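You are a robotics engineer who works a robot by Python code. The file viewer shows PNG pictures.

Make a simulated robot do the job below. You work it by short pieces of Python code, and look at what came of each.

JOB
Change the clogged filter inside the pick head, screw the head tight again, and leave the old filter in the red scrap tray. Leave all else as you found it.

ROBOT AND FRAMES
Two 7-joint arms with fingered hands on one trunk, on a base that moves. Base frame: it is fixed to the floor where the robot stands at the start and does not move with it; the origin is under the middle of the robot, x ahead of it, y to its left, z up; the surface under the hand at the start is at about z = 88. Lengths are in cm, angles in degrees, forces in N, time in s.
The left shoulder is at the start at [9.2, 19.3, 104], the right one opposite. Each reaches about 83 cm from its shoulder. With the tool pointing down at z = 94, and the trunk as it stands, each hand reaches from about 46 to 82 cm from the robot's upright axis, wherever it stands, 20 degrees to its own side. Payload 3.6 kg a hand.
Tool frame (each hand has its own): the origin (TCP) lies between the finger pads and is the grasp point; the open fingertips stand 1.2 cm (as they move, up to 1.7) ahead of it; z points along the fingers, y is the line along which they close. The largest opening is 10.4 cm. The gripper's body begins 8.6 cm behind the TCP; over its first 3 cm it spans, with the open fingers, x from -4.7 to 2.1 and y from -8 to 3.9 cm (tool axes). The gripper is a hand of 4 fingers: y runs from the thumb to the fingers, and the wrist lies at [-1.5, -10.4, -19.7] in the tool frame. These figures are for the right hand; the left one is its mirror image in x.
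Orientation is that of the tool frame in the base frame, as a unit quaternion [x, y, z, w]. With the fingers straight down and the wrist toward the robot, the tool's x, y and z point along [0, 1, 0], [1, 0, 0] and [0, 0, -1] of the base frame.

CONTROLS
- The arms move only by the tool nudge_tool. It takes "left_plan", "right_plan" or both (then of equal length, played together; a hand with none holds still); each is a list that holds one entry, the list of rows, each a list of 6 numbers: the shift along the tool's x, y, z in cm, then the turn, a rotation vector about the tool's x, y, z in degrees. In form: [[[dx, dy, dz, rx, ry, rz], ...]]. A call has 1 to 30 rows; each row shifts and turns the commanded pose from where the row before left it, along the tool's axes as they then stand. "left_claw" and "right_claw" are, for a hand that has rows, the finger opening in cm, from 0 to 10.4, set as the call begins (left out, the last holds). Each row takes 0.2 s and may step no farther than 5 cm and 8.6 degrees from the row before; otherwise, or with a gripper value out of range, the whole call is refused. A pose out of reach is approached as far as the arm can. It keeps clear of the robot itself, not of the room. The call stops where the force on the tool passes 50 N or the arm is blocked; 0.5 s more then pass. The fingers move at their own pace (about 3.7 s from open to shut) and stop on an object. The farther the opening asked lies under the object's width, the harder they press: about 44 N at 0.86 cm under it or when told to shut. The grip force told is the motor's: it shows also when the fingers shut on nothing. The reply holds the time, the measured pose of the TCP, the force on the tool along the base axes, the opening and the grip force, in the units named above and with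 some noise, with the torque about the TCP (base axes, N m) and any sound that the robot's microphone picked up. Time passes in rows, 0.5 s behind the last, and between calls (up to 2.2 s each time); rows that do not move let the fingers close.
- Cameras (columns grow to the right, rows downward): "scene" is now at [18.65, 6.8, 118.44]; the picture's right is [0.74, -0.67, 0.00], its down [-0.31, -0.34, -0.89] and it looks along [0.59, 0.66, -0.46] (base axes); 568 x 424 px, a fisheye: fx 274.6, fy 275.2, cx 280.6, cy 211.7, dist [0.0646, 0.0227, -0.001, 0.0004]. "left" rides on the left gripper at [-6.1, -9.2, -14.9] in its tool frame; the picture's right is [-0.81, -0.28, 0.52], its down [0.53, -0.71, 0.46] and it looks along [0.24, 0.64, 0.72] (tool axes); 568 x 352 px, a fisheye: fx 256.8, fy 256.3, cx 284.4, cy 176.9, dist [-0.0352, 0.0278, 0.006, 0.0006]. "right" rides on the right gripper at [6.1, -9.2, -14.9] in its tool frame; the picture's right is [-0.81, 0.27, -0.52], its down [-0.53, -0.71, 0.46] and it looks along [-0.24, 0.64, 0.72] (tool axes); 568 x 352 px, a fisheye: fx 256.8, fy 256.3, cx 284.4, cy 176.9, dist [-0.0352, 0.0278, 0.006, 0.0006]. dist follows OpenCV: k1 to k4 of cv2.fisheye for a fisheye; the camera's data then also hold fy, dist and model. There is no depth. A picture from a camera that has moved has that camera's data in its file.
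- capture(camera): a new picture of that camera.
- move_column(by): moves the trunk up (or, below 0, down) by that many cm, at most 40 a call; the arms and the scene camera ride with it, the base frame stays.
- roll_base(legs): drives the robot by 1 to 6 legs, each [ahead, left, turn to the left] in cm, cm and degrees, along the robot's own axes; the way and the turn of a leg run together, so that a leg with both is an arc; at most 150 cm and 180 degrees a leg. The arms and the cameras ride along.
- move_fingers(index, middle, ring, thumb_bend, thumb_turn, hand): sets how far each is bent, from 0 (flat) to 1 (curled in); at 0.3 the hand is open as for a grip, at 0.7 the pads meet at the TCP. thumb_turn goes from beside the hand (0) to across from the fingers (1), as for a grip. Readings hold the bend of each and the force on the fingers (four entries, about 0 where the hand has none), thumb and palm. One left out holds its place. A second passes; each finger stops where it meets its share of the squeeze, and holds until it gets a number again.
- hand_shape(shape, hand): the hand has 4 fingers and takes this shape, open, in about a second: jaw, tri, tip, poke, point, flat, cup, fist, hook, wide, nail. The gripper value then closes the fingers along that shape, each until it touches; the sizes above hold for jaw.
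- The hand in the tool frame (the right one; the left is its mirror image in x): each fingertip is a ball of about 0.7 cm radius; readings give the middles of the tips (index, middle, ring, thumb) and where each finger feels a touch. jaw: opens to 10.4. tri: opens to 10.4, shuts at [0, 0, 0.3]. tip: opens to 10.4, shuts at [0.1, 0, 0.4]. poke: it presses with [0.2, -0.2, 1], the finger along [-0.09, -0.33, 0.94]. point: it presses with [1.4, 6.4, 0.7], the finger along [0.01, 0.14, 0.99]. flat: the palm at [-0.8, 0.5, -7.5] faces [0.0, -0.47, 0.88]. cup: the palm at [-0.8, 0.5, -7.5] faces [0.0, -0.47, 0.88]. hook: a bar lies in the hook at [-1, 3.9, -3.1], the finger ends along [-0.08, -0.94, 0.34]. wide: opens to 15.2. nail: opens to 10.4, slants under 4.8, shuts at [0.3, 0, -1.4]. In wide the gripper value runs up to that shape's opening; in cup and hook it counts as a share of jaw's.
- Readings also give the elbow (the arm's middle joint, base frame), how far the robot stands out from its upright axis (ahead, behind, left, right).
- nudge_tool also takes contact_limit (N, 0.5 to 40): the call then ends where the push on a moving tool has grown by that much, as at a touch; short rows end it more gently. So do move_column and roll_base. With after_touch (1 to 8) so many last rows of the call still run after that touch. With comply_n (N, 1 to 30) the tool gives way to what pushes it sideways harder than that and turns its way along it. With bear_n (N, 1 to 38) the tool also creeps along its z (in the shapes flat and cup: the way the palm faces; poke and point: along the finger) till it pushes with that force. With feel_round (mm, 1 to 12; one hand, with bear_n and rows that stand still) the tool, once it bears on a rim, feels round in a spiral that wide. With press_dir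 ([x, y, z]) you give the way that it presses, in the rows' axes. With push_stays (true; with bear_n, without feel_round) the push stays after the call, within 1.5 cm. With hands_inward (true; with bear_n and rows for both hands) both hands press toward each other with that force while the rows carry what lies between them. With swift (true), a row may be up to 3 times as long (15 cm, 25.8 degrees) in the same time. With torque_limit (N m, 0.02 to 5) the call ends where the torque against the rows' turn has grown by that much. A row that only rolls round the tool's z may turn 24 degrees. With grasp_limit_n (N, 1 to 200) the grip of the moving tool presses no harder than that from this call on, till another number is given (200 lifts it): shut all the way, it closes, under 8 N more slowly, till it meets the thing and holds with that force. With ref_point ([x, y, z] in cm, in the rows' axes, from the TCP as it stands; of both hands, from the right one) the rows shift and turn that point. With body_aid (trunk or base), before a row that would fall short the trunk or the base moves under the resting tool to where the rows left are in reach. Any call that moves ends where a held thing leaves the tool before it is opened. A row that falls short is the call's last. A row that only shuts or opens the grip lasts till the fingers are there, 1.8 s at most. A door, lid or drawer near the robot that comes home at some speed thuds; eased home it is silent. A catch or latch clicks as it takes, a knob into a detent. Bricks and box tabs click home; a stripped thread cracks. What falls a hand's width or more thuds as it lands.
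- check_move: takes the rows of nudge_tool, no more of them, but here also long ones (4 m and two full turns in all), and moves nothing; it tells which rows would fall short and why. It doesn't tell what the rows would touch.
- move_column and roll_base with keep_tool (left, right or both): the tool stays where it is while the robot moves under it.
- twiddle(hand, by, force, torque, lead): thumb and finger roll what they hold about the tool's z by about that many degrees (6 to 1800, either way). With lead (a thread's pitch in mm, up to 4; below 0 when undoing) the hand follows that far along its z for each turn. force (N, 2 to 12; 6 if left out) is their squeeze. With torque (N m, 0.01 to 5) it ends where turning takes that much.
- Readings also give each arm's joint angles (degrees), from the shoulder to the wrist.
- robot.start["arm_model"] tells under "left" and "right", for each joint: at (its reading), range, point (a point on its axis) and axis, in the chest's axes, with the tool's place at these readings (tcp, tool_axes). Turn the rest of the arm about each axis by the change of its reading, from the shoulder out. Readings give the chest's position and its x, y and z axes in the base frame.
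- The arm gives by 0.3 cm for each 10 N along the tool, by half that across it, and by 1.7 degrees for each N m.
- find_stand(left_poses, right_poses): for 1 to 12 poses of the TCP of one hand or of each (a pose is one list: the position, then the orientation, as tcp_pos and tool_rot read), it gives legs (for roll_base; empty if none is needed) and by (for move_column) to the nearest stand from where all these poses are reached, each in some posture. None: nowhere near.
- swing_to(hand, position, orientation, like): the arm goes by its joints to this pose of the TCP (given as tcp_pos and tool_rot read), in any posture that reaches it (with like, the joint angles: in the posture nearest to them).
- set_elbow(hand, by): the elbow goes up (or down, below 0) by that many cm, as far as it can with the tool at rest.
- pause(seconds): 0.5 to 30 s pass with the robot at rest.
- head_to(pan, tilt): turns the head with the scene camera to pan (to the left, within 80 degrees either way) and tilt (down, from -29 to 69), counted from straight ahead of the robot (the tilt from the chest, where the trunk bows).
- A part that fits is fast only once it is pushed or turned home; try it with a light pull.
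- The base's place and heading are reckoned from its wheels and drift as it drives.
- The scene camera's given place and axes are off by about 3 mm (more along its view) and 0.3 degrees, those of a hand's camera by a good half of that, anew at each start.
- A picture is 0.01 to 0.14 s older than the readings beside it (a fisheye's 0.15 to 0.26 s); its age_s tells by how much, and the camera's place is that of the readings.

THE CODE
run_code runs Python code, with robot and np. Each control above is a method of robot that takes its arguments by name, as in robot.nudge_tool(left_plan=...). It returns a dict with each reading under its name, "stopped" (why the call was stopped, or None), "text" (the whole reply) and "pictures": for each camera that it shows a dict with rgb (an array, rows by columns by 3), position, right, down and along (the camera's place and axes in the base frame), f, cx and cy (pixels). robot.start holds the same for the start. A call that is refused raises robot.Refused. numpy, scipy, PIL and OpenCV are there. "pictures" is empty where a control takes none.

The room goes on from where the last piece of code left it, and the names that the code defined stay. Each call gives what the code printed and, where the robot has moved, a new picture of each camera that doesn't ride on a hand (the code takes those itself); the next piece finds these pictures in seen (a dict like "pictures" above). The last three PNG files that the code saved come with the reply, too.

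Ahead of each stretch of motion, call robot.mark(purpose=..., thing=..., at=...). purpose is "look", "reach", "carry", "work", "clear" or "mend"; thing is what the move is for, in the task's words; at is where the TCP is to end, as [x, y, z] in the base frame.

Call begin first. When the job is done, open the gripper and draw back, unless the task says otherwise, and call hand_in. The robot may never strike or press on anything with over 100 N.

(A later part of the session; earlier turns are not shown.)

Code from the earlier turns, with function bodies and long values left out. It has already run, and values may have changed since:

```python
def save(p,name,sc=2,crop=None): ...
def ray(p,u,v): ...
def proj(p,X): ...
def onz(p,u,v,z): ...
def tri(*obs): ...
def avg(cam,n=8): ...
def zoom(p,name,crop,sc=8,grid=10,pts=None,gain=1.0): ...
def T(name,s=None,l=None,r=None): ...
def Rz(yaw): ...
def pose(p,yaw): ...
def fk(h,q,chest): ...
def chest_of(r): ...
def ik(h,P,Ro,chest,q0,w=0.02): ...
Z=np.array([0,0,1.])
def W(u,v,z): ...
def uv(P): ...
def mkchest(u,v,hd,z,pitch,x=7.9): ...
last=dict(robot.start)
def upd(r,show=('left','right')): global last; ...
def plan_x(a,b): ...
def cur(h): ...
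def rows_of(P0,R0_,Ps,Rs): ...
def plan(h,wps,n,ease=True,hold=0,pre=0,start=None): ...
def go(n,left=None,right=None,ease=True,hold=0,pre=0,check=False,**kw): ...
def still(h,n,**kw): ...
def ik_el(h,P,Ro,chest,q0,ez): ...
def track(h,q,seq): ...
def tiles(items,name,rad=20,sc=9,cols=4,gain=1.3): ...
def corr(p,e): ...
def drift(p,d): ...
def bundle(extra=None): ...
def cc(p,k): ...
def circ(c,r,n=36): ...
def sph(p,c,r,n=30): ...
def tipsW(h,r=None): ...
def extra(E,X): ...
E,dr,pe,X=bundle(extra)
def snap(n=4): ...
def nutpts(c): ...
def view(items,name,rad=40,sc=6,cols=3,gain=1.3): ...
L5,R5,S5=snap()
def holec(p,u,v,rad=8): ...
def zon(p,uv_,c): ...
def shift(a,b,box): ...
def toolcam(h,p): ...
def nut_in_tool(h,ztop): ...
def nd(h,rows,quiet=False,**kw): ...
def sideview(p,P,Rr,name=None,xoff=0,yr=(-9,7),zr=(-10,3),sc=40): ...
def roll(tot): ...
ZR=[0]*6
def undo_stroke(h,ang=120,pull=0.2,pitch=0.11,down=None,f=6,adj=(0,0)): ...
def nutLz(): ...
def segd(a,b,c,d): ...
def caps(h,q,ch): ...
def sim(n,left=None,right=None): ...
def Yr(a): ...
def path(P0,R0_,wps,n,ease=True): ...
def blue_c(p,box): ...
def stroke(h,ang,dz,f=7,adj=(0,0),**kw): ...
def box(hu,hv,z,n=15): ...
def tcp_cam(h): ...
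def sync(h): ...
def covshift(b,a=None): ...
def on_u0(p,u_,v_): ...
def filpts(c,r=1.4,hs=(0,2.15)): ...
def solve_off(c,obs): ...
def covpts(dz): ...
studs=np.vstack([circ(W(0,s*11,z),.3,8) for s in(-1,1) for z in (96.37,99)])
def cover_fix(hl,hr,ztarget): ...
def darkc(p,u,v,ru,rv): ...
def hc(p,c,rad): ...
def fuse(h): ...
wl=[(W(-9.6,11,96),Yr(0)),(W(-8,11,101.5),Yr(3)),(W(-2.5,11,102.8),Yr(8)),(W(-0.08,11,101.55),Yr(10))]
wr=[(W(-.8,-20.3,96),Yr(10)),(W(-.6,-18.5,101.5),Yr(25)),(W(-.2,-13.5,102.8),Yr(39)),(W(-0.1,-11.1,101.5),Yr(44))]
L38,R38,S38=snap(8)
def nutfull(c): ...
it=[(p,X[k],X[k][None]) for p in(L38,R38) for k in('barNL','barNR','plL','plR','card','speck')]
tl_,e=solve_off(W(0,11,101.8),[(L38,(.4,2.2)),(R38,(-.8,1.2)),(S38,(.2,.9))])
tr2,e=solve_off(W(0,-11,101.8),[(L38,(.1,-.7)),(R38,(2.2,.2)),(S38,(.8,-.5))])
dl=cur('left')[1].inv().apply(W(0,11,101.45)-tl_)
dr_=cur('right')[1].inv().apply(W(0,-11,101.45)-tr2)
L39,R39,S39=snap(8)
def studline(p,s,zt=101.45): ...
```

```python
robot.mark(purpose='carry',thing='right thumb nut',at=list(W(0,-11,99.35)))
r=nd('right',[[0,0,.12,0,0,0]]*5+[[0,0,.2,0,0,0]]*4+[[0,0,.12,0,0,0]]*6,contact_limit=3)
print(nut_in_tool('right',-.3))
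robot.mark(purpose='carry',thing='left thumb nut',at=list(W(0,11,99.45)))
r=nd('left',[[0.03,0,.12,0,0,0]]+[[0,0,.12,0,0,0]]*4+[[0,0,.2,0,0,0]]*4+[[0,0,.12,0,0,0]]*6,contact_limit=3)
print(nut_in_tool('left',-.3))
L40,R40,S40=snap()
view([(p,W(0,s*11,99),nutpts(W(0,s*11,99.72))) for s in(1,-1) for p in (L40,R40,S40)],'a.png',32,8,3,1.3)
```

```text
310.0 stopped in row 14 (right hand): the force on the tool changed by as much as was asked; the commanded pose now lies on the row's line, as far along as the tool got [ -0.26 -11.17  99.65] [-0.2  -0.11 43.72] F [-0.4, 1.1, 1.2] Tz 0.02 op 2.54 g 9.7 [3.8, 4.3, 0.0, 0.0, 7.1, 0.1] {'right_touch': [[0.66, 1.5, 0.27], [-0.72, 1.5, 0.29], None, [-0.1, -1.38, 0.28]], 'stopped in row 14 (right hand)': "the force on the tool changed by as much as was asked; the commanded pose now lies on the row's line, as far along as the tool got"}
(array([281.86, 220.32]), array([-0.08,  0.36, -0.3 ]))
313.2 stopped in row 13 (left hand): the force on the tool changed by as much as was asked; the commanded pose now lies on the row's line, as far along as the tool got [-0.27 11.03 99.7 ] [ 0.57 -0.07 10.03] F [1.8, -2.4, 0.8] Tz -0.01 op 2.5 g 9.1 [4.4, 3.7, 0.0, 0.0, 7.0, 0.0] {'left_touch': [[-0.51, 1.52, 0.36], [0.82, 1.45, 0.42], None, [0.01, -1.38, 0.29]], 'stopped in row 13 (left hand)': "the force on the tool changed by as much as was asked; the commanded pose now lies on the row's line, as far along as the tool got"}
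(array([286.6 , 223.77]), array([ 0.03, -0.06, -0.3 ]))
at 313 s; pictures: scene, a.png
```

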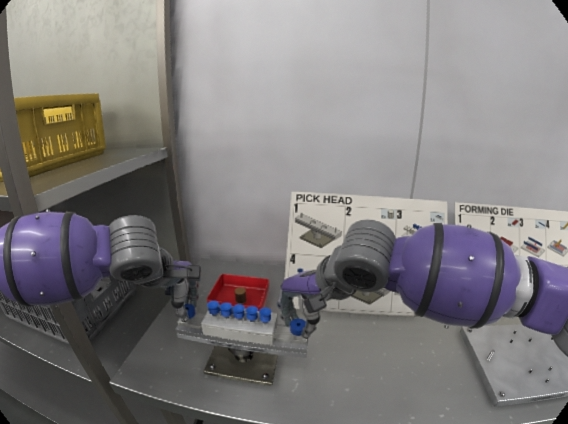

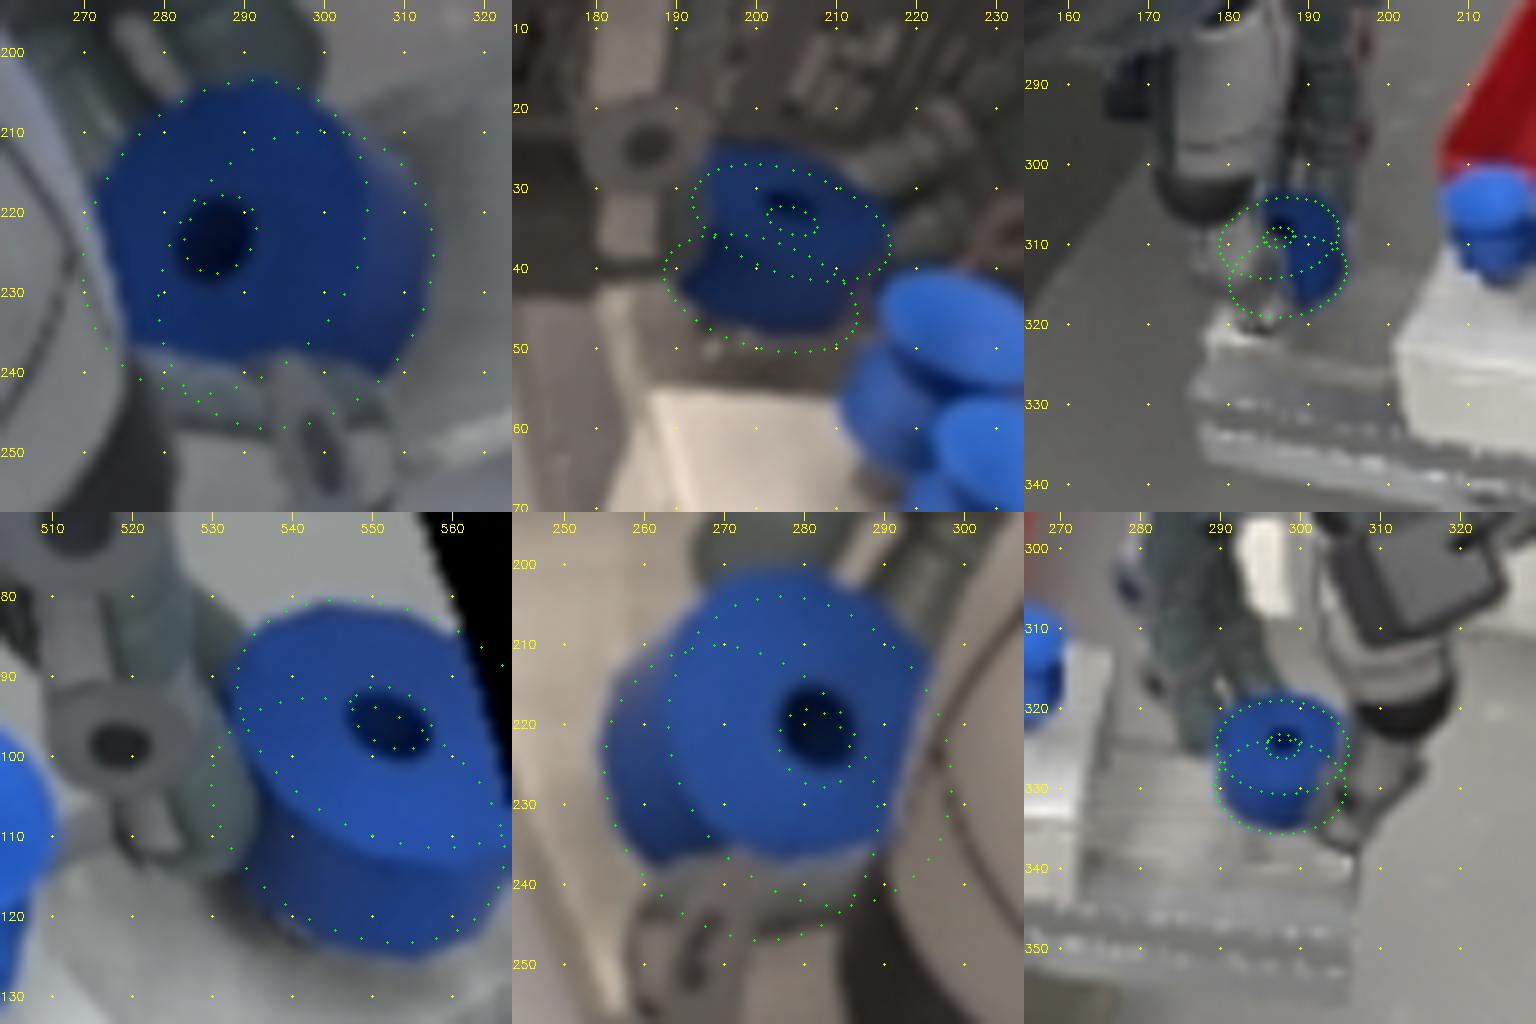

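```python
robot.mark(purpose='work',thing='left thumb nut (screw on)',at=list(W(0,11,99.1)))
Rref=R40
def nutLz():
    b=avg('right',4);s=shift(Rref,b,(205,60,255,140));hb=np.array([204,33.])+s
    for k in range(4):hb=holec(b,*hb,5)
    return hb-s,uv(zon(Rref,hb-s,X['nL'])).round(2)
print(nutLz())
d=cur('left')[1].inv().apply([.11,-.07,0])
r=nd('left',[[d[0],d[1],0,0,0,0]]+[[0,0,0,0,0,-a] for a in (8,15,18,18,18,18,15)],bear_n=2.5)
print(nut_in_tool('left',-.3),nutLz())
Ra=avg('right',3)
if not r['stopped']:
    r=nd('left',[[0,0,0,0,0,a] for a in (8,15,18,18,18,18,15,8)],bear_n=2.5,torque_limit=0.15)
    print(nut_in_tool('left',-.3),nutLz())
L41,R41,S41=snap()
tiles([(R40,202,40),(Ra,202,40),(R41,202,40),(L41,290,225)],'a.png',28,7,4,1.6)
```

```text
(array([207.99,  24.6 ]), array([ -0.08,  11.05, 101.03]))
315.3 None [-0.7  10.92 99.57] [  0.06  -1.17 120.  ] F [-8.3, -4.0, 0.5] Tz -0.12 op 2.05 g 9.0 [3.8, 1.2, 0.1, 0.1, 11.3, 0.0] {'left_touch': [[-0.81, 1.33, 0.29], [0.65, 0.95, 0.21], None, [0.71, -1.08, 0.0]]}
(array([290.16, 222.22]), array([-0.27, -0.1 , -0.3 ])) (array([203.43,  31.87]), array([-0.21, 11.11, 99.94]))
317.4 None [-0.27 11.56 99.52] [0.87 0.32 3.13] F [0.0, 11.2, 1.8] Tz 0.05 op 2.04 g 9.1 [5.4, 2.1, 0.1, 0.0, 8.0, 0.0] {'left_touch': [[-0.79, 1.47, 0.42], [0.49, 0.94, 0.23], None, [0.54, -1.07, 0.1]]}
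(array([291.59, 219.57]), array([-0.44,  0.03, -0.3 ])) (array([206.33,  23.21]), array([ -0.3 ,  11.15, 101.12]))
at 317 s; pictures: scene, a.png
```

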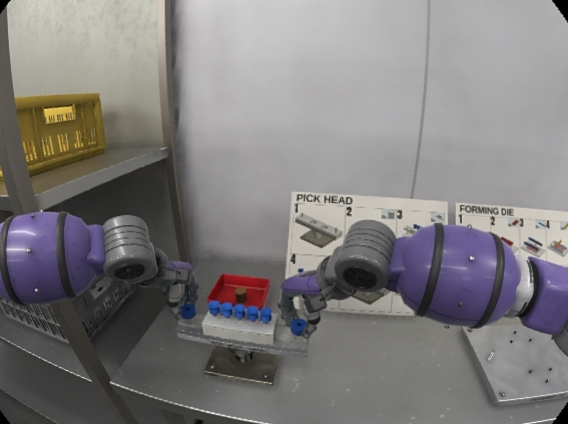

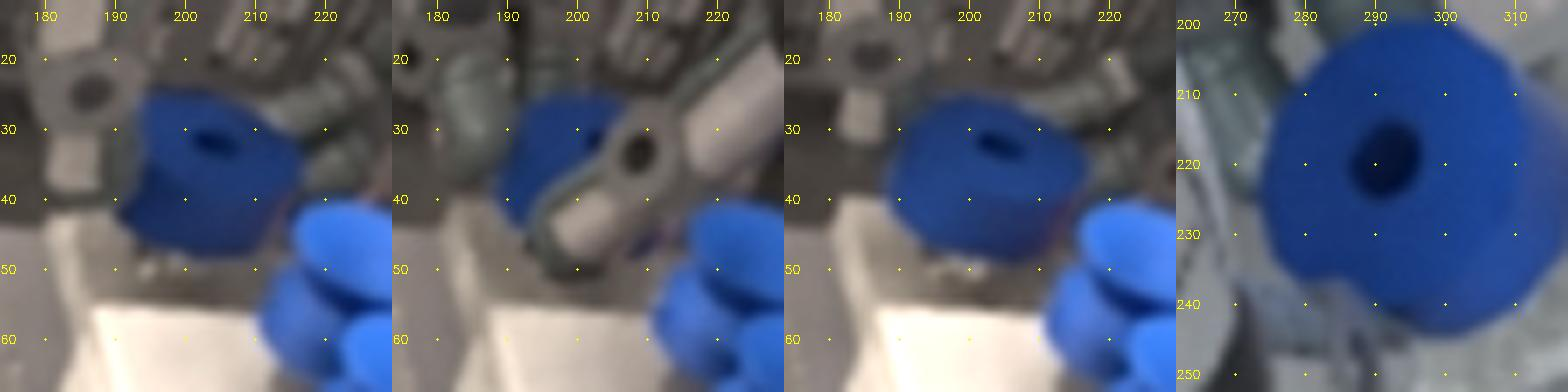

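```python
print(last['left_fingertips'],last['left_bend'])
robot.mark(purpose='mend',thing='left thumb nut (grip anew)',at=list(W(0,11,99.5)))
r=nd('left',[ZR],claw=3.8)
print(nut_in_tool('left',-.3),r['left_fingertips'])
L42,R42,S42=snap()
tiles([(R40,202,40),(R41,202,40),(R42,202,40),(L40,290,225),(L41,290,225),(L42,290,225)],'a.png',32,7,3,1.6)
for b in (R41,R42):print(shift(R40,b,(205,60,255,140)),shift(R40,b,(199,28,211,37)))
```

```text
[[-0.78, 1.83, 0.43], [0.83, 1.26, 0.34], [2.47, -0.43, -6.68], [0.88, -1.35, 0.09]] [0.61, 0.66, 1.0, 0.63, 1.0]
320.2 None [-0.22 11.73 99.39] [0.87 0.31 3.86] F [1.1, 0.9, 0.4] Tz 0.01 op 3.63 g 0.1 [0.0, 0.0, 0.1, 0.0, 0.0, 0.0] {'left_mean force': [0.35, 0.15, 0.12]}
(array([294.16, 218.15]), array([-0.66,  0.03, -0.3 ])) [[-0.85, 2.63, 0.37], [0.92, 2.64, 0.28], [2.49, -0.67, -5.62], [-0.04, -2.7, 0.24]]
[0.36 0.42] [-0.09  0.22]
[0.34 0.31] [0.15 0.32]
at 320 s; pictures: scene, a.png
```

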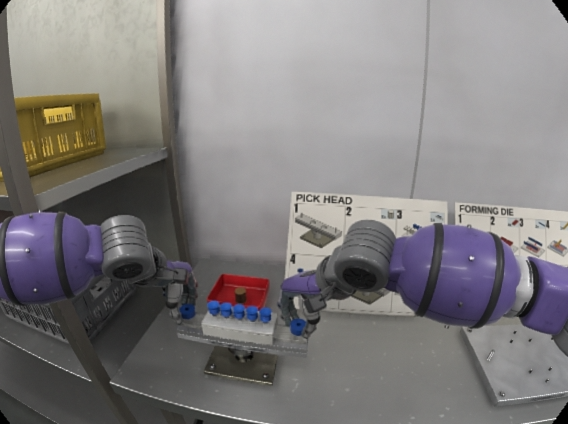

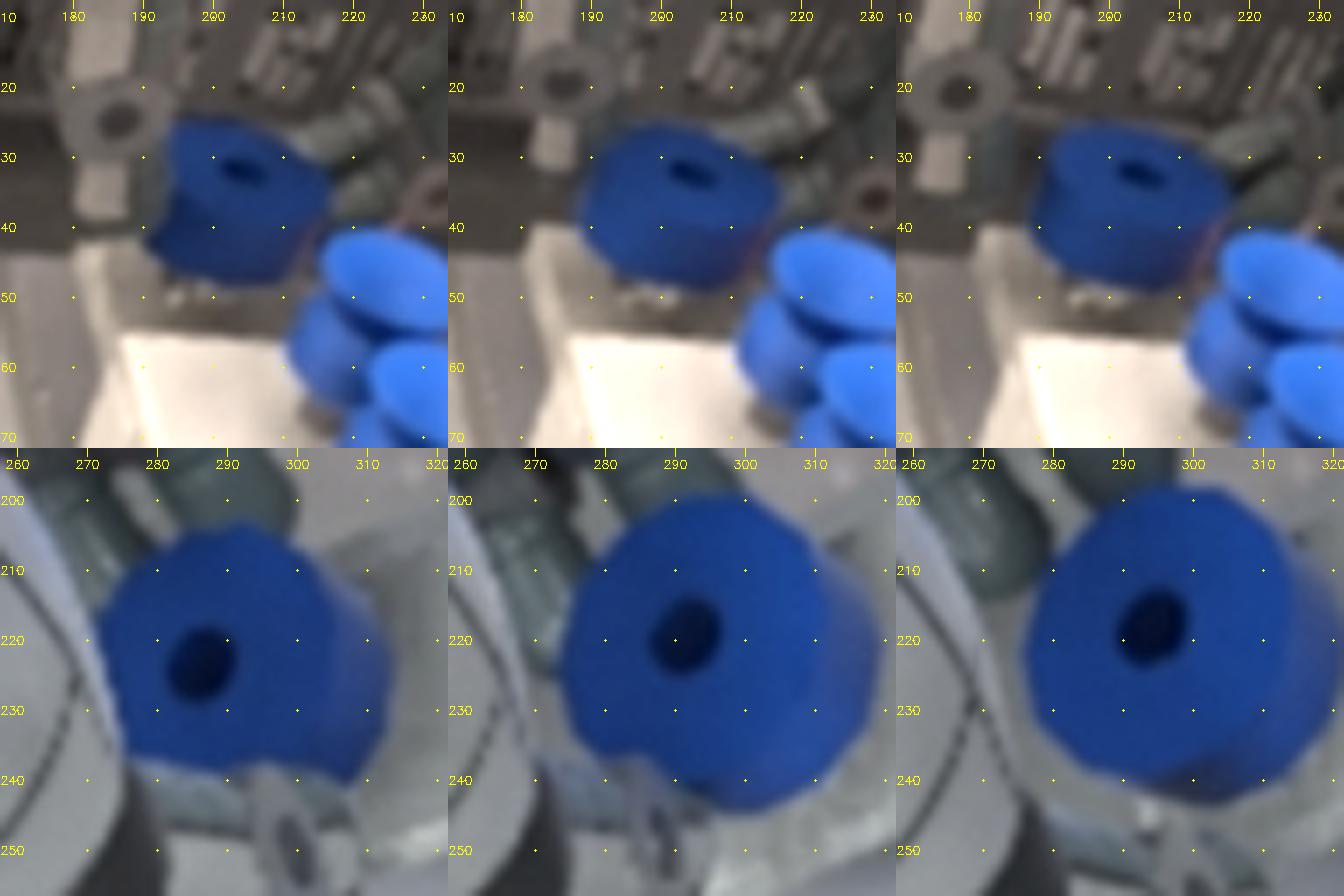

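```python
view([(p,W(0,11,99.3),nutpts(W(0,11,99.85))) for p in (L42,R42,S42)],'b.png',28,9,3,1.6)
fuse('left')
go(3,left=[(W(-0.17,11.02,99.5),Yr(10))])
print(nut_in_tool('left',-.3))
nd('left',roll(-110))
print(nut_in_tool('left',-.3))
L43,R43,S43=snap()
view([(p,W(0,11,99.3),nutpts(W(0,11,99.85))) for p in (L43,R43,S43)],'a.png',32,8,3,1.6)
```

```text
t 321.1 stopped: None
   right_touch : [[0.58, 1.47, 0.29], [-0.81, 1.57, 0.4], None, [-0.17, -1.4, 0.27]]
   left joints allow a turn about the tool's z of : [200.0, -130.0]
   stops so far : 2
  left pos [44.47 51.9  99.6 ] uv [-0.23 10.35 99.6 ] rot [-0.38 -0.26 21.03] F [-0.4, 0.4, 0.3] T [0.01, 0.01, -0.02] open 3.64 grip 0.0
     ff [0.0, 0.0, 0.0, 0.0, 0.0, 0.1] tips [[-0.85, 2.63, 0.37], [0.92, 2.64, 0.28], [2.49, -0.71, -5.53], [-0.04, -2.7, 0.24]] q [125.0, 65.3, -105.6, 116.1, 56.4, -65.8, 69.5] elbow [-30.99  31.   123.01]
(array([276.76, 227.36]), array([ 0.85,  0.1 , -0.3 ]))
322.8 None [-0.25 10.39 99.64] [ -0.41   0.4  118.41] F [-1.0, 0.3, -0.4] Tz -0.03 op 3.64 g 0.1 [0.2, 0.1, 0.0, 0.1, 0.0, 0.0] {}
(array([288.21, 215.36]), array([-0.3 ,  0.49, -0.3 ]))
at 323 s; pictures: scene, b.png, a.png
```

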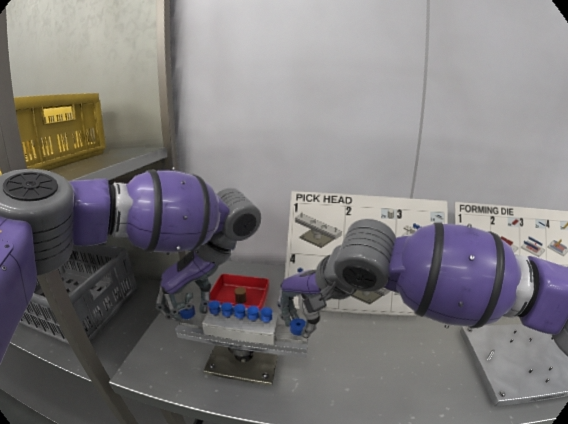

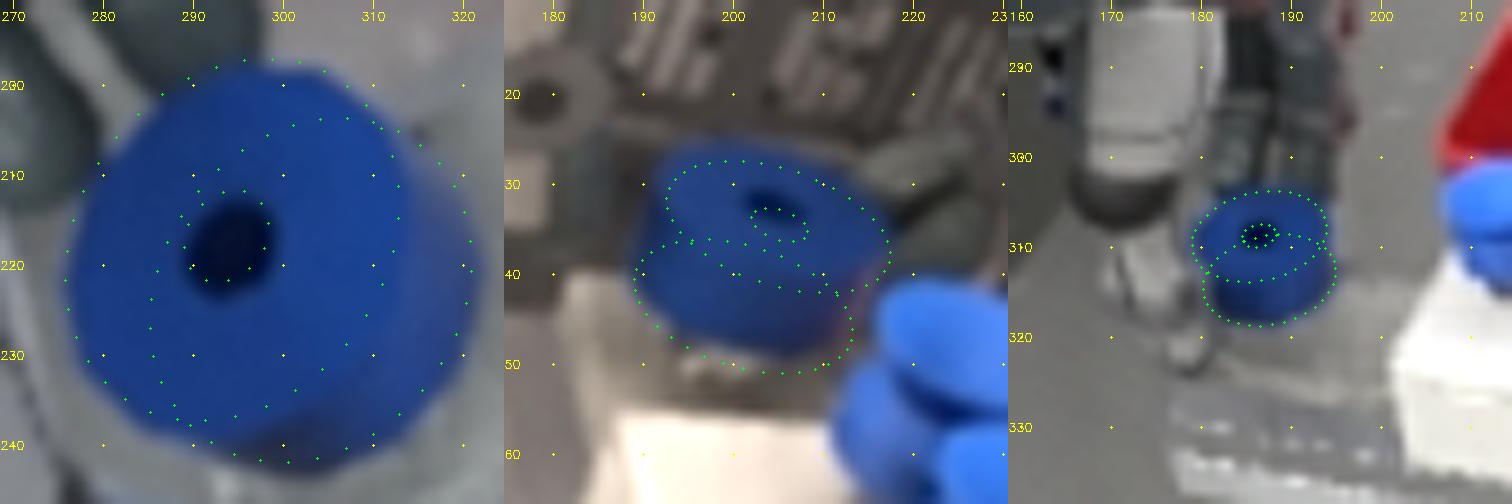

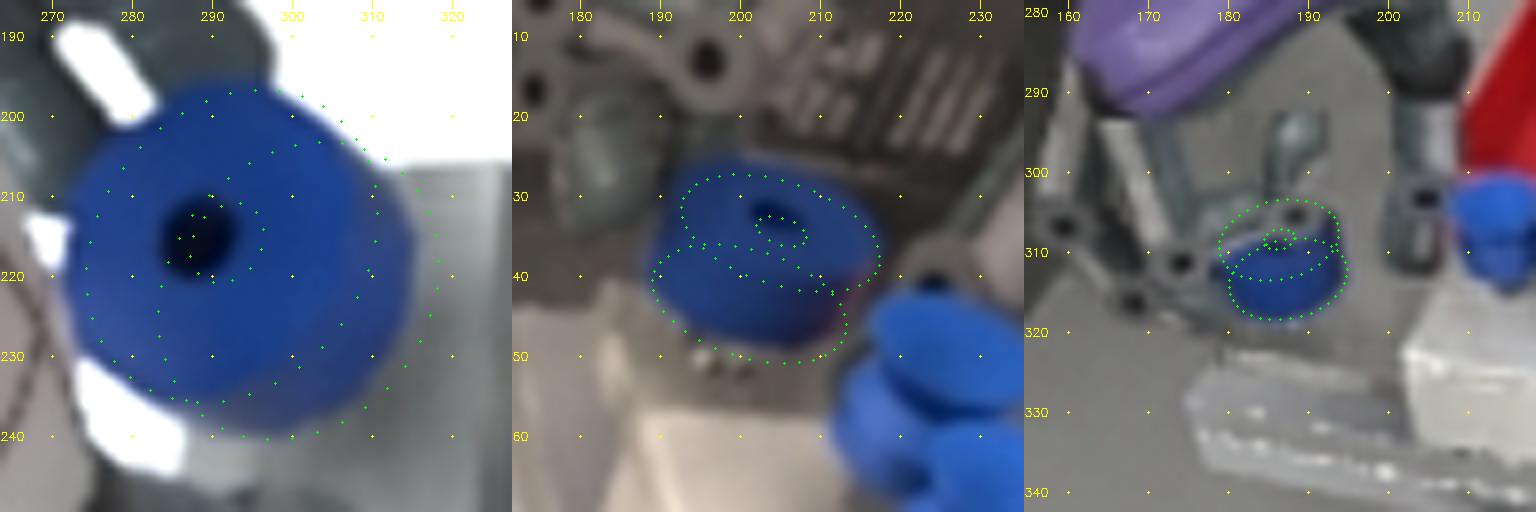

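```python
fuse('left')
go(3,left=[(W(-0.15,11.05,99.5),Yr(120))],hold=1)
print(nut_in_tool('left',-.3))
```

```text
t 323.7 stopped: None
   right_touch : [[0.68, 1.49, 0.29], [-0.79, 1.48, 0.33], None, [-0.11, -1.4, 0.36]]
   left joints allow a turn about the tool's z of : [310.0, -20.0]
   stops so far : 2
  left pos [44.33 52.55 99.23] uv [-0.22 11.02 99.23] rot [  0.3    0.13 132.45] F [-0.5, -0.3, 1.0] T [0.04, 0.01, -0.01] open 3.66 grip 0.2
     ff [0.0, 0.0, 0.0, 0.1, 0.1, 0.1] tips [[-0.85, 2.63, 0.37], [0.92, 2.64, 0.28], [2.49, -0.71, -5.53], [-0.04, -2.6, 0.33]] q [128.6, 31.1, -117.4, 75.9, 95.0, -109.1, 159.9] elbow [-19.18  17.3  126.26]
(array([285.3 , 221.97]), array([ 0.08,  0.13, -0.3 ]))
at 324 s; pictures: scene
```

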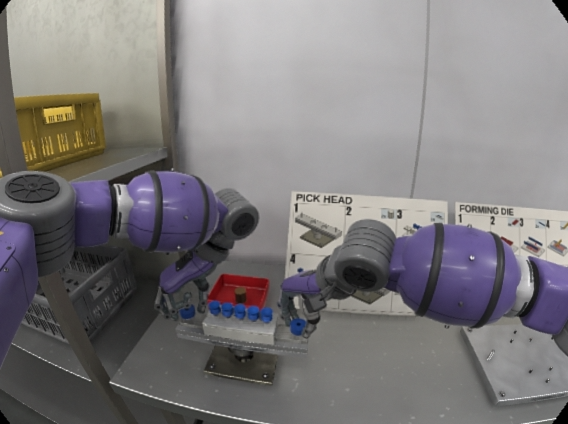

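```python
robot.mark(purpose='work',thing='left thumb nut (screw on)',at=list(W(0,11,99.0)))
Rref=R43
def nutLz():
    b=avg('right',4);s=shift(Rref,b,(205,60,255,140));hb=darkc(b,204.5+s[0],33+s[1],6,4)
    return (hb-s).round(2),uv(zon(Rref,hb-s,X['nL'])).round(2)
print(nutLz())
r=nd('left',[[0,0,-.12,0,0,0]]+[ZR]*5+[[0,0,.17,0,0,0]],claw=2.0,grasp_limit_n=6)
r=nd('left',[[0,0,0,0,0,a] for a in (10,20,20,20,20,20,10)],torque_limit=0.15)
print(nut_in_tool('left',-.3),nutLz(),r['left_fingertips'])
```

```text
(array([204.51,  32.52]), array([ -0.15,  11.08, 100.05]))
325.4 None [-0.14 10.94 99.42] [  0.26   0.19 119.64] F [1.4, -1.4, 0.5] Tz 0.02 op 2.47 g 6.7 [2.6, 1.5, 0.1, 0.1, 6.1, 0.0] {'left_touch': [[-0.67, 1.39, 0.37], [0.67, 1.37, 0.22], None, [0.03, -1.59, 0.27]]}
327.2 None [-0.24 10.98 99.38] [ 0.07  0.09 -0.47] F [-1.9, -0.5, 1.2] Tz 0.04 op 2.53 g 5.9 [2.3, 1.9, 0.0, 0.0, 6.2, 0.0] {'left_touch': [[-0.69, 1.43, 0.41], [0.74, 1.36, 0.31], None, [0.04, -1.48, 0.22]]}
(array([283.65, 222.41]), array([ 0.21,  0.17, -0.3 ])) (array([204.35,  32.53]), array([ -0.16,  11.09, 100.04])) [[-0.91, 1.93, 0.33], [0.84, 1.97, 0.26], [2.45, -0.51, -6.51], [0.02, -2.11, 0.33]]
at 327 s; pictures: scene
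```

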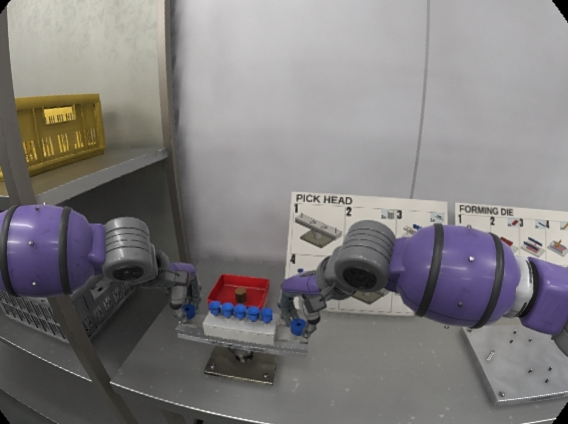

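```python
def tighten_stroke(h,ang,push=0.2,f=6,tl=0.15,back=None,adj=(0,0,0),lead=0.1):
    back=ang if back is None else back
    r=nd(h,[[0,0,-push+lead*ang/360,0,0,0]]+[ZR]*4+roll(-back),claw=3.7) if False else nd(h,[ZR]+roll(-back),claw=3.7)
    if r['stopped']: return r
    r=nd(h,[[adj[0],adj[1],adj[2]-push+lead*ang/360,0,0,0]]+[ZR]*5+[[0,0,push,0,0,0]],claw=2.0,grasp_limit_n=f)
    if r['stopped']: return r
    n=int(round(ang/20))+1;w=np.r_[.5,np.ones(n-2),.5]
    return nd(h,[[0,0,0,0,0,ang*x/w.sum()] for x in w],torque_limit=tl)
inL=120
for i in range(3):
    r=tighten_stroke('left',120,adj=(0,0,0));inL+=120
    print('   ',inL,nut_in_tool('left',-.3),nutLz())
    if r['stopped'] or np.abs(r['left_wrist_force']).max()>6:break
L44,R44,S44=snap()
tiles([(R43,202,40),(R44,202,40),(L44,290,225)],'a.png',32,7,3,1.6)
```

```text
329.9 None [-0.15 11.03 99.08] [  0.02   0.11 120.26] F [-0.1, 0.0, 0.2] Tz -0.02 op 3.59 g 0.0 [0.1, 0.0, 0.0, 0.1, 0.0, 0.0] {}
331.8 None [-0.15 10.9  99.38] [  0.02   0.11 119.9 ] F [0.8, 1.5, 1.9] Tz 0.02 op 2.49 g 6.3 [3.3, 2.4, 0.1, 0.1, 4.2, 0.0] {'left_touch': [[-0.78, 1.44, 0.45], [0.48, 1.56, 0.31], None, [-0.13, -1.41, 0.27]]}
333.6 None [-0.16 10.95 99.35] [ 0.28  0.36 -0.31] F [-2.0, 0.4, 0.1] Tz 0.01 op 2.48 g 6.0 [2.6, 2.7, 0.1, 0.0, 6.3, 0.0] {'left_touch': [[-0.74, 1.35, 0.42], [0.52, 1.56, 0.43], None, [-0.1, -1.47, 0.31]]}
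    240 (array([283.74, 223.79]), array([ 0.24,  0.06, -0.3 ])) (array([204.22,  32.93]), array([-0.16, 11.08, 99.98]))
336.3 None [-0.18 10.97 99.22] [  0.13   0.1  120.26] F [-0.1, -1.0, 0.5] Tz 0.01 op 3.65 g 0.1 [0.0, 0.0, 0.0, 0.0, 0.0, 0.0] {}
338.2 None [-0.09 10.95 99.47] [  0.24   0.08 119.9 ] F [-0.1, -1.2, 3.1] Tz 0.02 op 2.41 g 6.3 [2.1, 2.9, 0.1, 0.1, 5.3, 0.1] {'left_touch': [[-0.53, 1.4, 0.36], [0.78, 1.39, 0.36], None, [0.09, -1.5, 0.32]]}
340.1 None [-0.23 10.94 99.3 ] [ 0.16  0.02 -0.31] F [-1.9, -0.3, 2.3] Tz 0.04 op 2.38 g 6.6 [2.2, 2.8, 0.1, 0.0, 7.2, 0.1] {'left_touch': [[-0.45, 1.35, 0.4], [0.68, 1.39, 0.43], None, [0.01, -1.47, 0.32]]}
    360 (array([283.73, 223.71]), array([ 0.23,  0.07, -0.3 ])) (array([204.14,  33.5 ]), array([-0.14, 11.08, 99.91]))
342.8 None [-0.09 11.04 99.18] [  0.23  -0.03 119.9 ] F [0.6, -0.2, -0.9] Tz 0.0 op 3.59 g 0.0 [0.1, 0.1, 0.1, 0.0, 0.1, 0.0] {}
344.7 None [-0.09 11.   99.2 ] [  0.15   0.21 119.64] F [0.9, -1.3, 2.2] Tz 0.0 op 2.69 g 5.2 [1.0, 2.2, 0.0, 0.0, 4.2, 0.1] {'left_touch': [[-0.61, 1.32, 0.3], [0.52, 1.36, 0.43], None, [-0.16, -1.59, 0.3]]}
346.5 None [-0.16 11.01 99.23] [-0.18  0.14 -0.31] F [-2.3, 0.7, 0.5] Tz 0.02 op 2.52 g 5.7 [1.7, 3.1, 0.0, 0.0, 5.7, 0.0] {'left_touch': [[-0.84, 1.45, 0.37], [0.61, 1.45, 0.53], None, [-0.08, -1.46, 0.32]]}
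    480 (array([283.43, 222.92]), array([ 0.24,  0.14, -0.3 ])) (array([203.95,  33.45]), array([-0.16, 11.09, 99.91]))
at 347 s; pictures: scene, a.png
```

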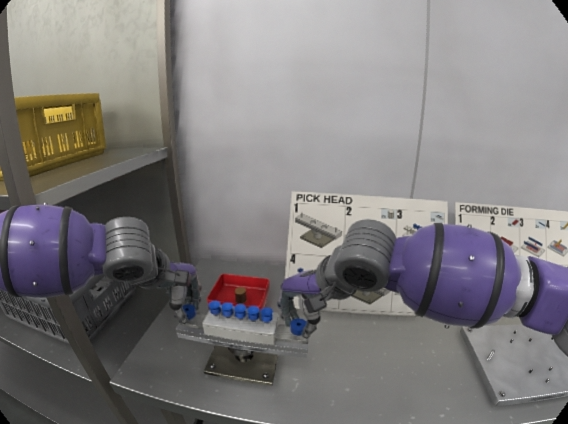

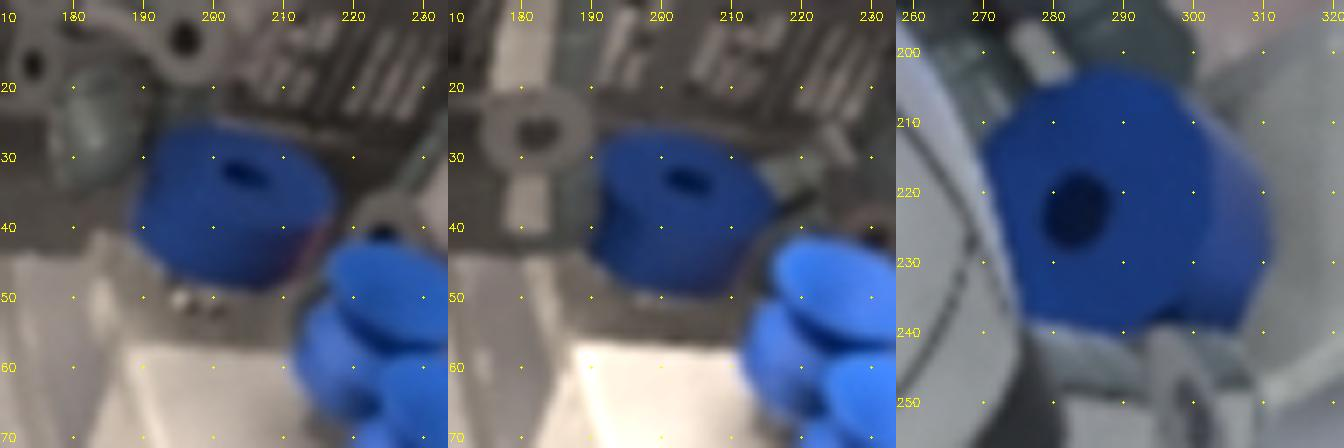

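```python
def tighten_stroke(h,ang,push=0.0,f=9,tl=0.11,back=None,adj=(0,0,0),lead=0.1):
    back=ang if back is None else back
    r=nd(h,[ZR]+roll(-back),claw=3.7)
    if r['stopped']: return r
    r=nd(h,[[adj[0],adj[1],adj[2]-push+lead*ang/360,0,0,0]]+[ZR]*4+([[0,0,push,0,0,0]] if push else []),claw=2.0,grasp_limit_n=f)
    if r['stopped']: return r
    n=int(round(ang/20))+1;w=np.r_[.5,np.ones(n-2),.5]
    return nd(h,[[0,0,0,0,0,ang*x/w.sum()] for x in w],torque_limit=tl)
for i in range(9):
    r=tighten_stroke('left',120,adj=(0,0,-.15 if i==0 else 0));inL+=120
    print('   ',inL,nut_in_tool('left',-.3),nutLz())
    if r['stopped'] or np.abs(r['left_wrist_force']).max()>6 or r['left_wrist_torque'][2]>.09:break
L44,R44,S44=snap()
tiles([(R43,202,40),(R44,202,40),(L44,290,225)],'a.png',32,7,3,1.6)
```

```text
349.2 None [-0.12 11.06 99.19] [  0.15   0.21 120.  ] F [0.2, 1.0, -0.1] Tz -0.01 op 3.72 g 0.0 [0.0, 0.0, 0.0, 0.0, 0.0, 0.1] {}
350.7 None [-0.15 11.2  99.25] [  0.21  -0.15 119.75] F [0.3, 0.1, 0.2] Tz 0.01 op 2.35 g 9.2 [3.9, 3.7, 0.1, 0.1, 7.9, 0.1] {'left_mean force': [0.58, -0.16, 0.13], 'left_touch': [[-0.47, 1.38, 0.4], [0.81, 1.39, 0.45], None, [-0.04, -1.54, 0.35]]}
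352.6 None [-0.17 10.88 99.14] [ 0.32  0.04 -0.47] F [0.4, 1.3, -0.1] Tz 0.06 op 2.36 g 9.0 [4.0, 4.4, 0.0, 0.1, 7.6, 0.0] {'left_touch': [[-0.58, 1.43, 0.38], [0.83, 1.49, 0.31], None, [0.13, -1.48, 0.29]]}
    600 (array([283.33, 223.34]), array([ 0.25,  0.11, -0.3 ])) (array([203.91,  33.81]), array([-0.15, 11.08, 99.86]))
355.2 None [-0.19 10.99 99.36] [  0.21  -0.15 120.11] F [-0.1, -0.3, 0.0] Tz 0.01 op 3.61 g 0.2 [0.0, 0.0, 0.0, 0.1, 0.0, 0.0] {}
356.9 None [-0.19 10.96 99.32] [  0.19  -0.26 119.75] F [-0.6, -1.8, 0.6] Tz 0.01 op 2.54 g 6.5 [3.2, 1.4, 0.0, 0.1, 6.3, 0.0] {'left_mean force': [0.7, -1.45, 0.19], 'left_touch': [[-0.7, 1.21, 0.42], [0.76, 1.29, 0.21], None, [-0.14, -1.54, 0.35]]}
358.8 None [-0.09 11.11 99.27] [-0.11  0.23 -0.31] F [-2.0, 1.2, -0.4] Tz 0.04 op 2.49 g 8.6 [4.0, 2.6, 0.1, 0.0, 7.8, 0.0] {'left_touch': [[-0.69, 1.26, 0.39], [0.58, 1.21, 0.32], None, [-0.07, -1.63, 0.25]]}
    720 (array([285.66, 222.86]), array([ 0.07,  0.05, -0.3 ])) (array([203.73,  34.01]), array([-0.16, 11.09, 99.83]))
361.5 None [-0.1  10.89 99.21] [  0.23  -0.03 120.11] F [0.5, -0.3, 0.4] Tz 0.01 op 3.76 g 0.1 [0.0, 0.0, 0.1, 0.0, 0.0, 0.0] {}
363.5 None [-0.19 10.85 99.22] [  0.23  -0.03 120.  ] F [0.1, -0.9, -0.4] Tz -0.01 op 2.64 g 6.5 [2.0, 2.7, 0.0, 0.0, 4.6, 0.1] {'left_mean force': [-0.68, -0.13, 0.2], 'left_touch': [[-0.81, 1.55, 0.43], [0.48, 1.47, 0.44], None, [-0.09, -1.39, 0.3]]}
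365.4 None [-0.23 10.97 99.24] [ 0.23  0.11 -0.31] F [-1.0, -0.3, 0.7] Tz -0.01 op 2.61 g 6.4 [2.1, 2.8, 0.1, 0.0, 5.5, 0.1] {'left_touch': [[-0.78, 1.43, 0.35], [0.54, 1.53, 0.46], None, [-0.1, -1.48, 0.31]]}
    840 (array([286.28, 223.18]), array([ 0.04, -0.  , -0.3 ])) (array([203.64,  34.41]), array([-0.15, 11.08, 99.77]))
368.1 None [-0.25 10.96 99.17] [  0.13   0.1  120.11] F [0.1, -0.4, 0.2] Tz 0.0 op 3.64 g 0.1 [0.0, 0.1, 0.1, 0.1, 0.1, 0.0] {}
369.8 None [-0.19 10.96 99.16] [  0.26   0.19 119.64] F [1.3, 0.3, 1.0] Tz 0.02 op 2.57 g 6.4 [1.7, 3.0, 0.0, 0.0, 5.5, 0.0] {'left_mean force': [0.36, -0.7, 0.12], 'left_touch': [[-0.54, 1.48, 0.37], [0.8, 1.33, 0.35], None, [0.09, -1.5, 0.34]]}
371.7 None [-0.09 10.97 99.05] [ 0.12  0.34 -0.31] F [-2.3, -1.0, 0.7] Tz 0.05 op 2.5 g 7.1 [1.5, 3.5, 0.0, 0.0, 6.6, 0.1] {'left_touch': [[-0.69, 1.47, 0.28], [0.81, 1.36, 0.38], None, [0.06, -1.54, 0.27]]}
    960 (array([284.53, 223.25]), array([ 0.16,  0.07, -0.3 ])) (array([203.37,  34.7 ]), array([-0.16, 11.09, 99.73]))
374.5 None [-0.09 11.03 99.22] [  0.11  -0.02 120.  ] F [0.5, 0.5, -0.4] Tz 0.02 op 3.64 g 0.1 [0.0, 0.0, 0.1, 0.0, 0.0, 0.0] {}
376.2 None [-0.07 10.98 99.17] [  0.24   0.08 119.9 ] F [1.7, -1.8, 0.0] Tz -0.02 op 2.63 g 9.3 [2.7, 3.4, 0.0, 0.0, 8.1, 0.0] {'left_mean force': [0.89, -1.64, -0.01], 'left_touch': [[-0.71, 1.38, 0.33], [0.58, 1.43, 0.35], None, [-0.13, -1.58, 0.31]]}
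378.1 None [-0.21 10.97 99.06] [-0.13  0.39 -0.06] F [-2.3, -0.3, -0.4] Tz 0.04 op 2.51 g 9.1 [2.6, 3.6, 0.0, 0.1, 7.9, 0.0] {'left_touch': [[-0.73, 1.36, 0.41], [0.62, 1.44, 0.38], None, [-0.2, -1.52, 0.3]]}
    1080 (array([285.47, 223.7 ]), array([ 0.11, -0.  , -0.3 ])) (array([203.23,  34.86]), array([-0.17, 11.09, 99.7 ]))
380.7 None [-0.15 11.12 99.41] [  0.02   0.11 120.15] F [-0.5, 0.0, -0.2] Tz 0.02 op 3.71 g 0.1 [0.0, 0.0, 0.1, 0.0, 0.0, 0.0] {}
382.9 None [-0.14 10.97 99.22] [  0.24   0.08 119.75] F [1.0, -2.8, -0.4] Tz 0.02 op 2.54 g 9.2 [2.6, 3.5, 0.0, 0.0, 8.4, 0.1] {'left_mean force': [0.83, -1.99, 0.09], 'left_touch': [[-0.62, 1.54, 0.27], [0.65, 1.43, 0.34], None, [0.01, -1.48, 0.28]]}
384.7 None [-0.13 10.99 99.19] [ 0.28  0.36 -0.31] F [-1.0, -0.7, -0.8] Tz 0.02 op 2.52 g 6.3 [2.5, 4.4, 0.1, 0.0, 7.6, 0.0] {'left_touch': [[-0.52, 1.6, 0.29], [0.69, 1.57, 0.4], None, [0.0, -1.41, 0.27]]}
    1200 (array([286.12, 223.32]), array([ 0.05, -0.  , -0.3 ])) (array([203.15,  35.03]), array([-0.17, 11.09, 99.68]))
387.4 None [-0.09 11.06 99.12] [  0.11  -0.02 120.11] F [0.2, -0.5, 0.2] Tz 0.0 op 3.68 g 0.0 [0.0, 0.0, 0.1, 0.1, 0.1, 0.0] {}
389.1 None [-0.15 11.01 99.1 ] [  0.13   0.1  119.75] F [2.4, -2.4, 1.0] Tz -0.01 op 2.64 g 8.9 [2.1, 2.4, 0.0, 0.1, 7.1, 0.1] {'left_mean force': [2.33, -1.98, -0.18], 'left_touch': [[-0.57, 1.24, 0.29], [0.68, 1.36, 0.31], None, [0.12, -1.45, 0.25]]}
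391.0 None [-0.13 11.04 99.01] [0.14 0.18 0.1 ] F [-1.2, -2.5, -0.7] Tz 0.03 op 2.68 g 9.4 [2.6, 2.3, 0.0, 0.0, 6.9, 0.0] {'left_touch': [[-0.56, 1.4, 0.27], [0.68, 1.35, 0.33], None, [0.14, -1.5, 0.21]]}
    1320 (array([284.98, 223.38]), array([ 0.13,  0.04, -0.3 ])) (array([202.97,  34.82]), array([-0.2 , 11.1 , 99.69]))
393.7 None [-0.2  10.94 99.28] [  0.34  -0.05 119.75] F [-0.4, -0.8, 0.6] Tz 0.03 op 3.67 g 0.0 [0.0, 0.0, 0.1, 0.0, 0.0, 0.1] {}
395.5 None [-0.25 11.08 99.19] [  0.34  -0.05 119.9 ] F [0.8, -1.8, 0.5] Tz -0.04 op 2.63 g 8.2 [2.7, 3.3, 0.0, 0.1, 7.4, 0.1] {'left_mean force': [0.43, -1.74, 0.06], 'left_touch': [[-0.85, 1.36, 0.33], [0.55, 1.41, 0.42], None, [-0.01, -1.49, 0.3]]}
397.6 stopped in row 7 (left hand): the torque grew by the amount asked; the commanded pose is now the measured one [-0.25 11.1  99.12] [0.15 0.17 4.18] F [-0.8, 1.4, 0.1] Tz 0.1 op 2.48 g 9.7 [3.0, 7.2, 0.1, 0.0, 8.2, 0.2] {'left_touch': [[-0.6, 1.49, 0.36], [0.64, 1.44, 0.41], None, [-0.17, -1.48, 0.33]], 'stopped in row 7 (left hand)': 'the torque grew by the amount asked; the commanded pose is now the measured one'}
    1440 (array([287.16, 223.47]), array([-0.02, -0.06, -0.3 ])) (array([202.54,  34.92]), array([-0.24, 11.12, 99.66]))
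at 398 s; pictures: scene, a.png
```

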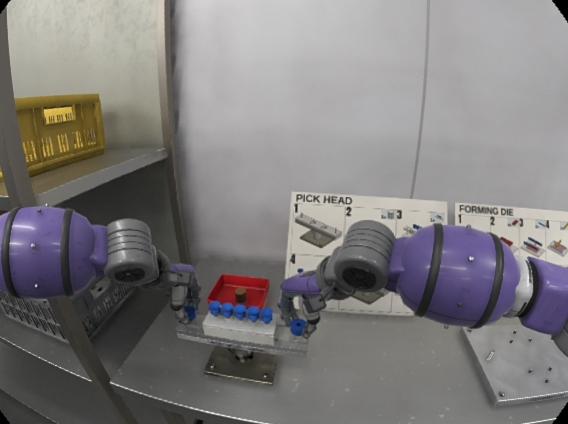

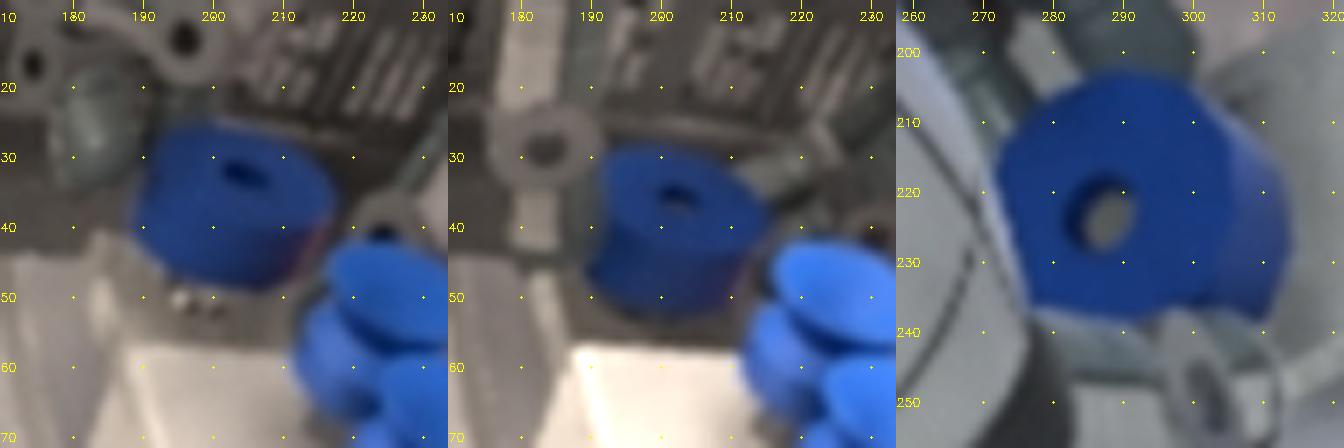

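```python
robot.mark(purpose='work',thing='left thumb nut (tighten)',at=list(W(0,11,99.0)))
nd('left',[ZR]+roll(-72),claw=3.7)
print(nut_in_tool('left',-.3))
nd('left',[[0,0,.1,0,0,0]]+[ZR]*7,claw=1.5,grasp_limit_n=22)
La=avg('left',6);Ra=avg('right',6)
r=nd('left',[[0,0,0,0,0,4]]*18,torque_limit=0.25)
Lb=avg('left',6);Rb=avg('right',6)
print(r['left_fingertips'],r['text'][-400:])
tiles([(L44,290,225),(La,290,225),(Lb,290,225),(L5,290,225)],'a.png',30,10,2,1.7)
```

```text
399.8 None [-0.15 11.22 99.1 ] [ 0.11  0.03 75.81] F [0.2, -0.5, 0.3] Tz 0.0 op 3.72 g 0.1 [0.1, 0.0, 0.1, 0.0, 0.0, 0.0] {}
(array([286.41, 225.74]), array([ 0.09, -0.19, -0.3 ]))
401.5 None [-0.07 10.95 99.08] [ 0.2   0.16 75.81] F [-0.4, -4.5, 0.6] Tz -0.09 op 2.48 g 22.1 [8.2, 7.0, 0.0, 0.1, 20.0, 0.1] {'left_mean force': [0.26, -3.85, 0.19], 'left_touch': [[-0.75, 1.43, 0.34], [0.82, 1.42, 0.15], None, [-0.08, -1.44, 0.36]]}
403.7 stopped in row 7 (left hand): the torque grew by the amount asked; the commanded pose is now the measured one [-0.31 11.07 98.98] [ 0.52  0.24 53.76] F [-1.7, -1.9, -0.2] Tz 0.25 op 2.38 g 22.0 [10.8, 8.4, 0.0, 0.0, 18.9, 0.0] {'left_touch': [[-0.79, 1.41, 0.33], [0.64, 1.33, 0.18], None, [-0.19, -1.43, 0.2]], 'stopped in row 7 (left hand)': 'the torque grew by the amount asked; the commanded pose is now the measured one'}
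[[-0.78, 1.9, 0.27], [1.04, 1.59, 0.16], [2.52, -0.41, -6.48], [-0.2, -1.9, 0.21]] travel left (down, up): [-43.9, 9.7]
robot x, y, heading: [-1.86, 15.73, 11.6]
stands out: [58.6, 26.0, 48.4, 35.9]
chest position: [2.3, 16.14, 121.68]
chest axes: [[0.8913, 0.1826, -0.4151], [-0.2007, 0.9797, 0.0001], [0.4066, 0.0832, 0.9098]]
head pan, tilt: [10.0, 22.1]
stops so far: 2
stopped in row 7 (left hand): the torque grew by the amount asked; the commanded pose is now the measured one
at 404 s; pictures: scene, a.png
```

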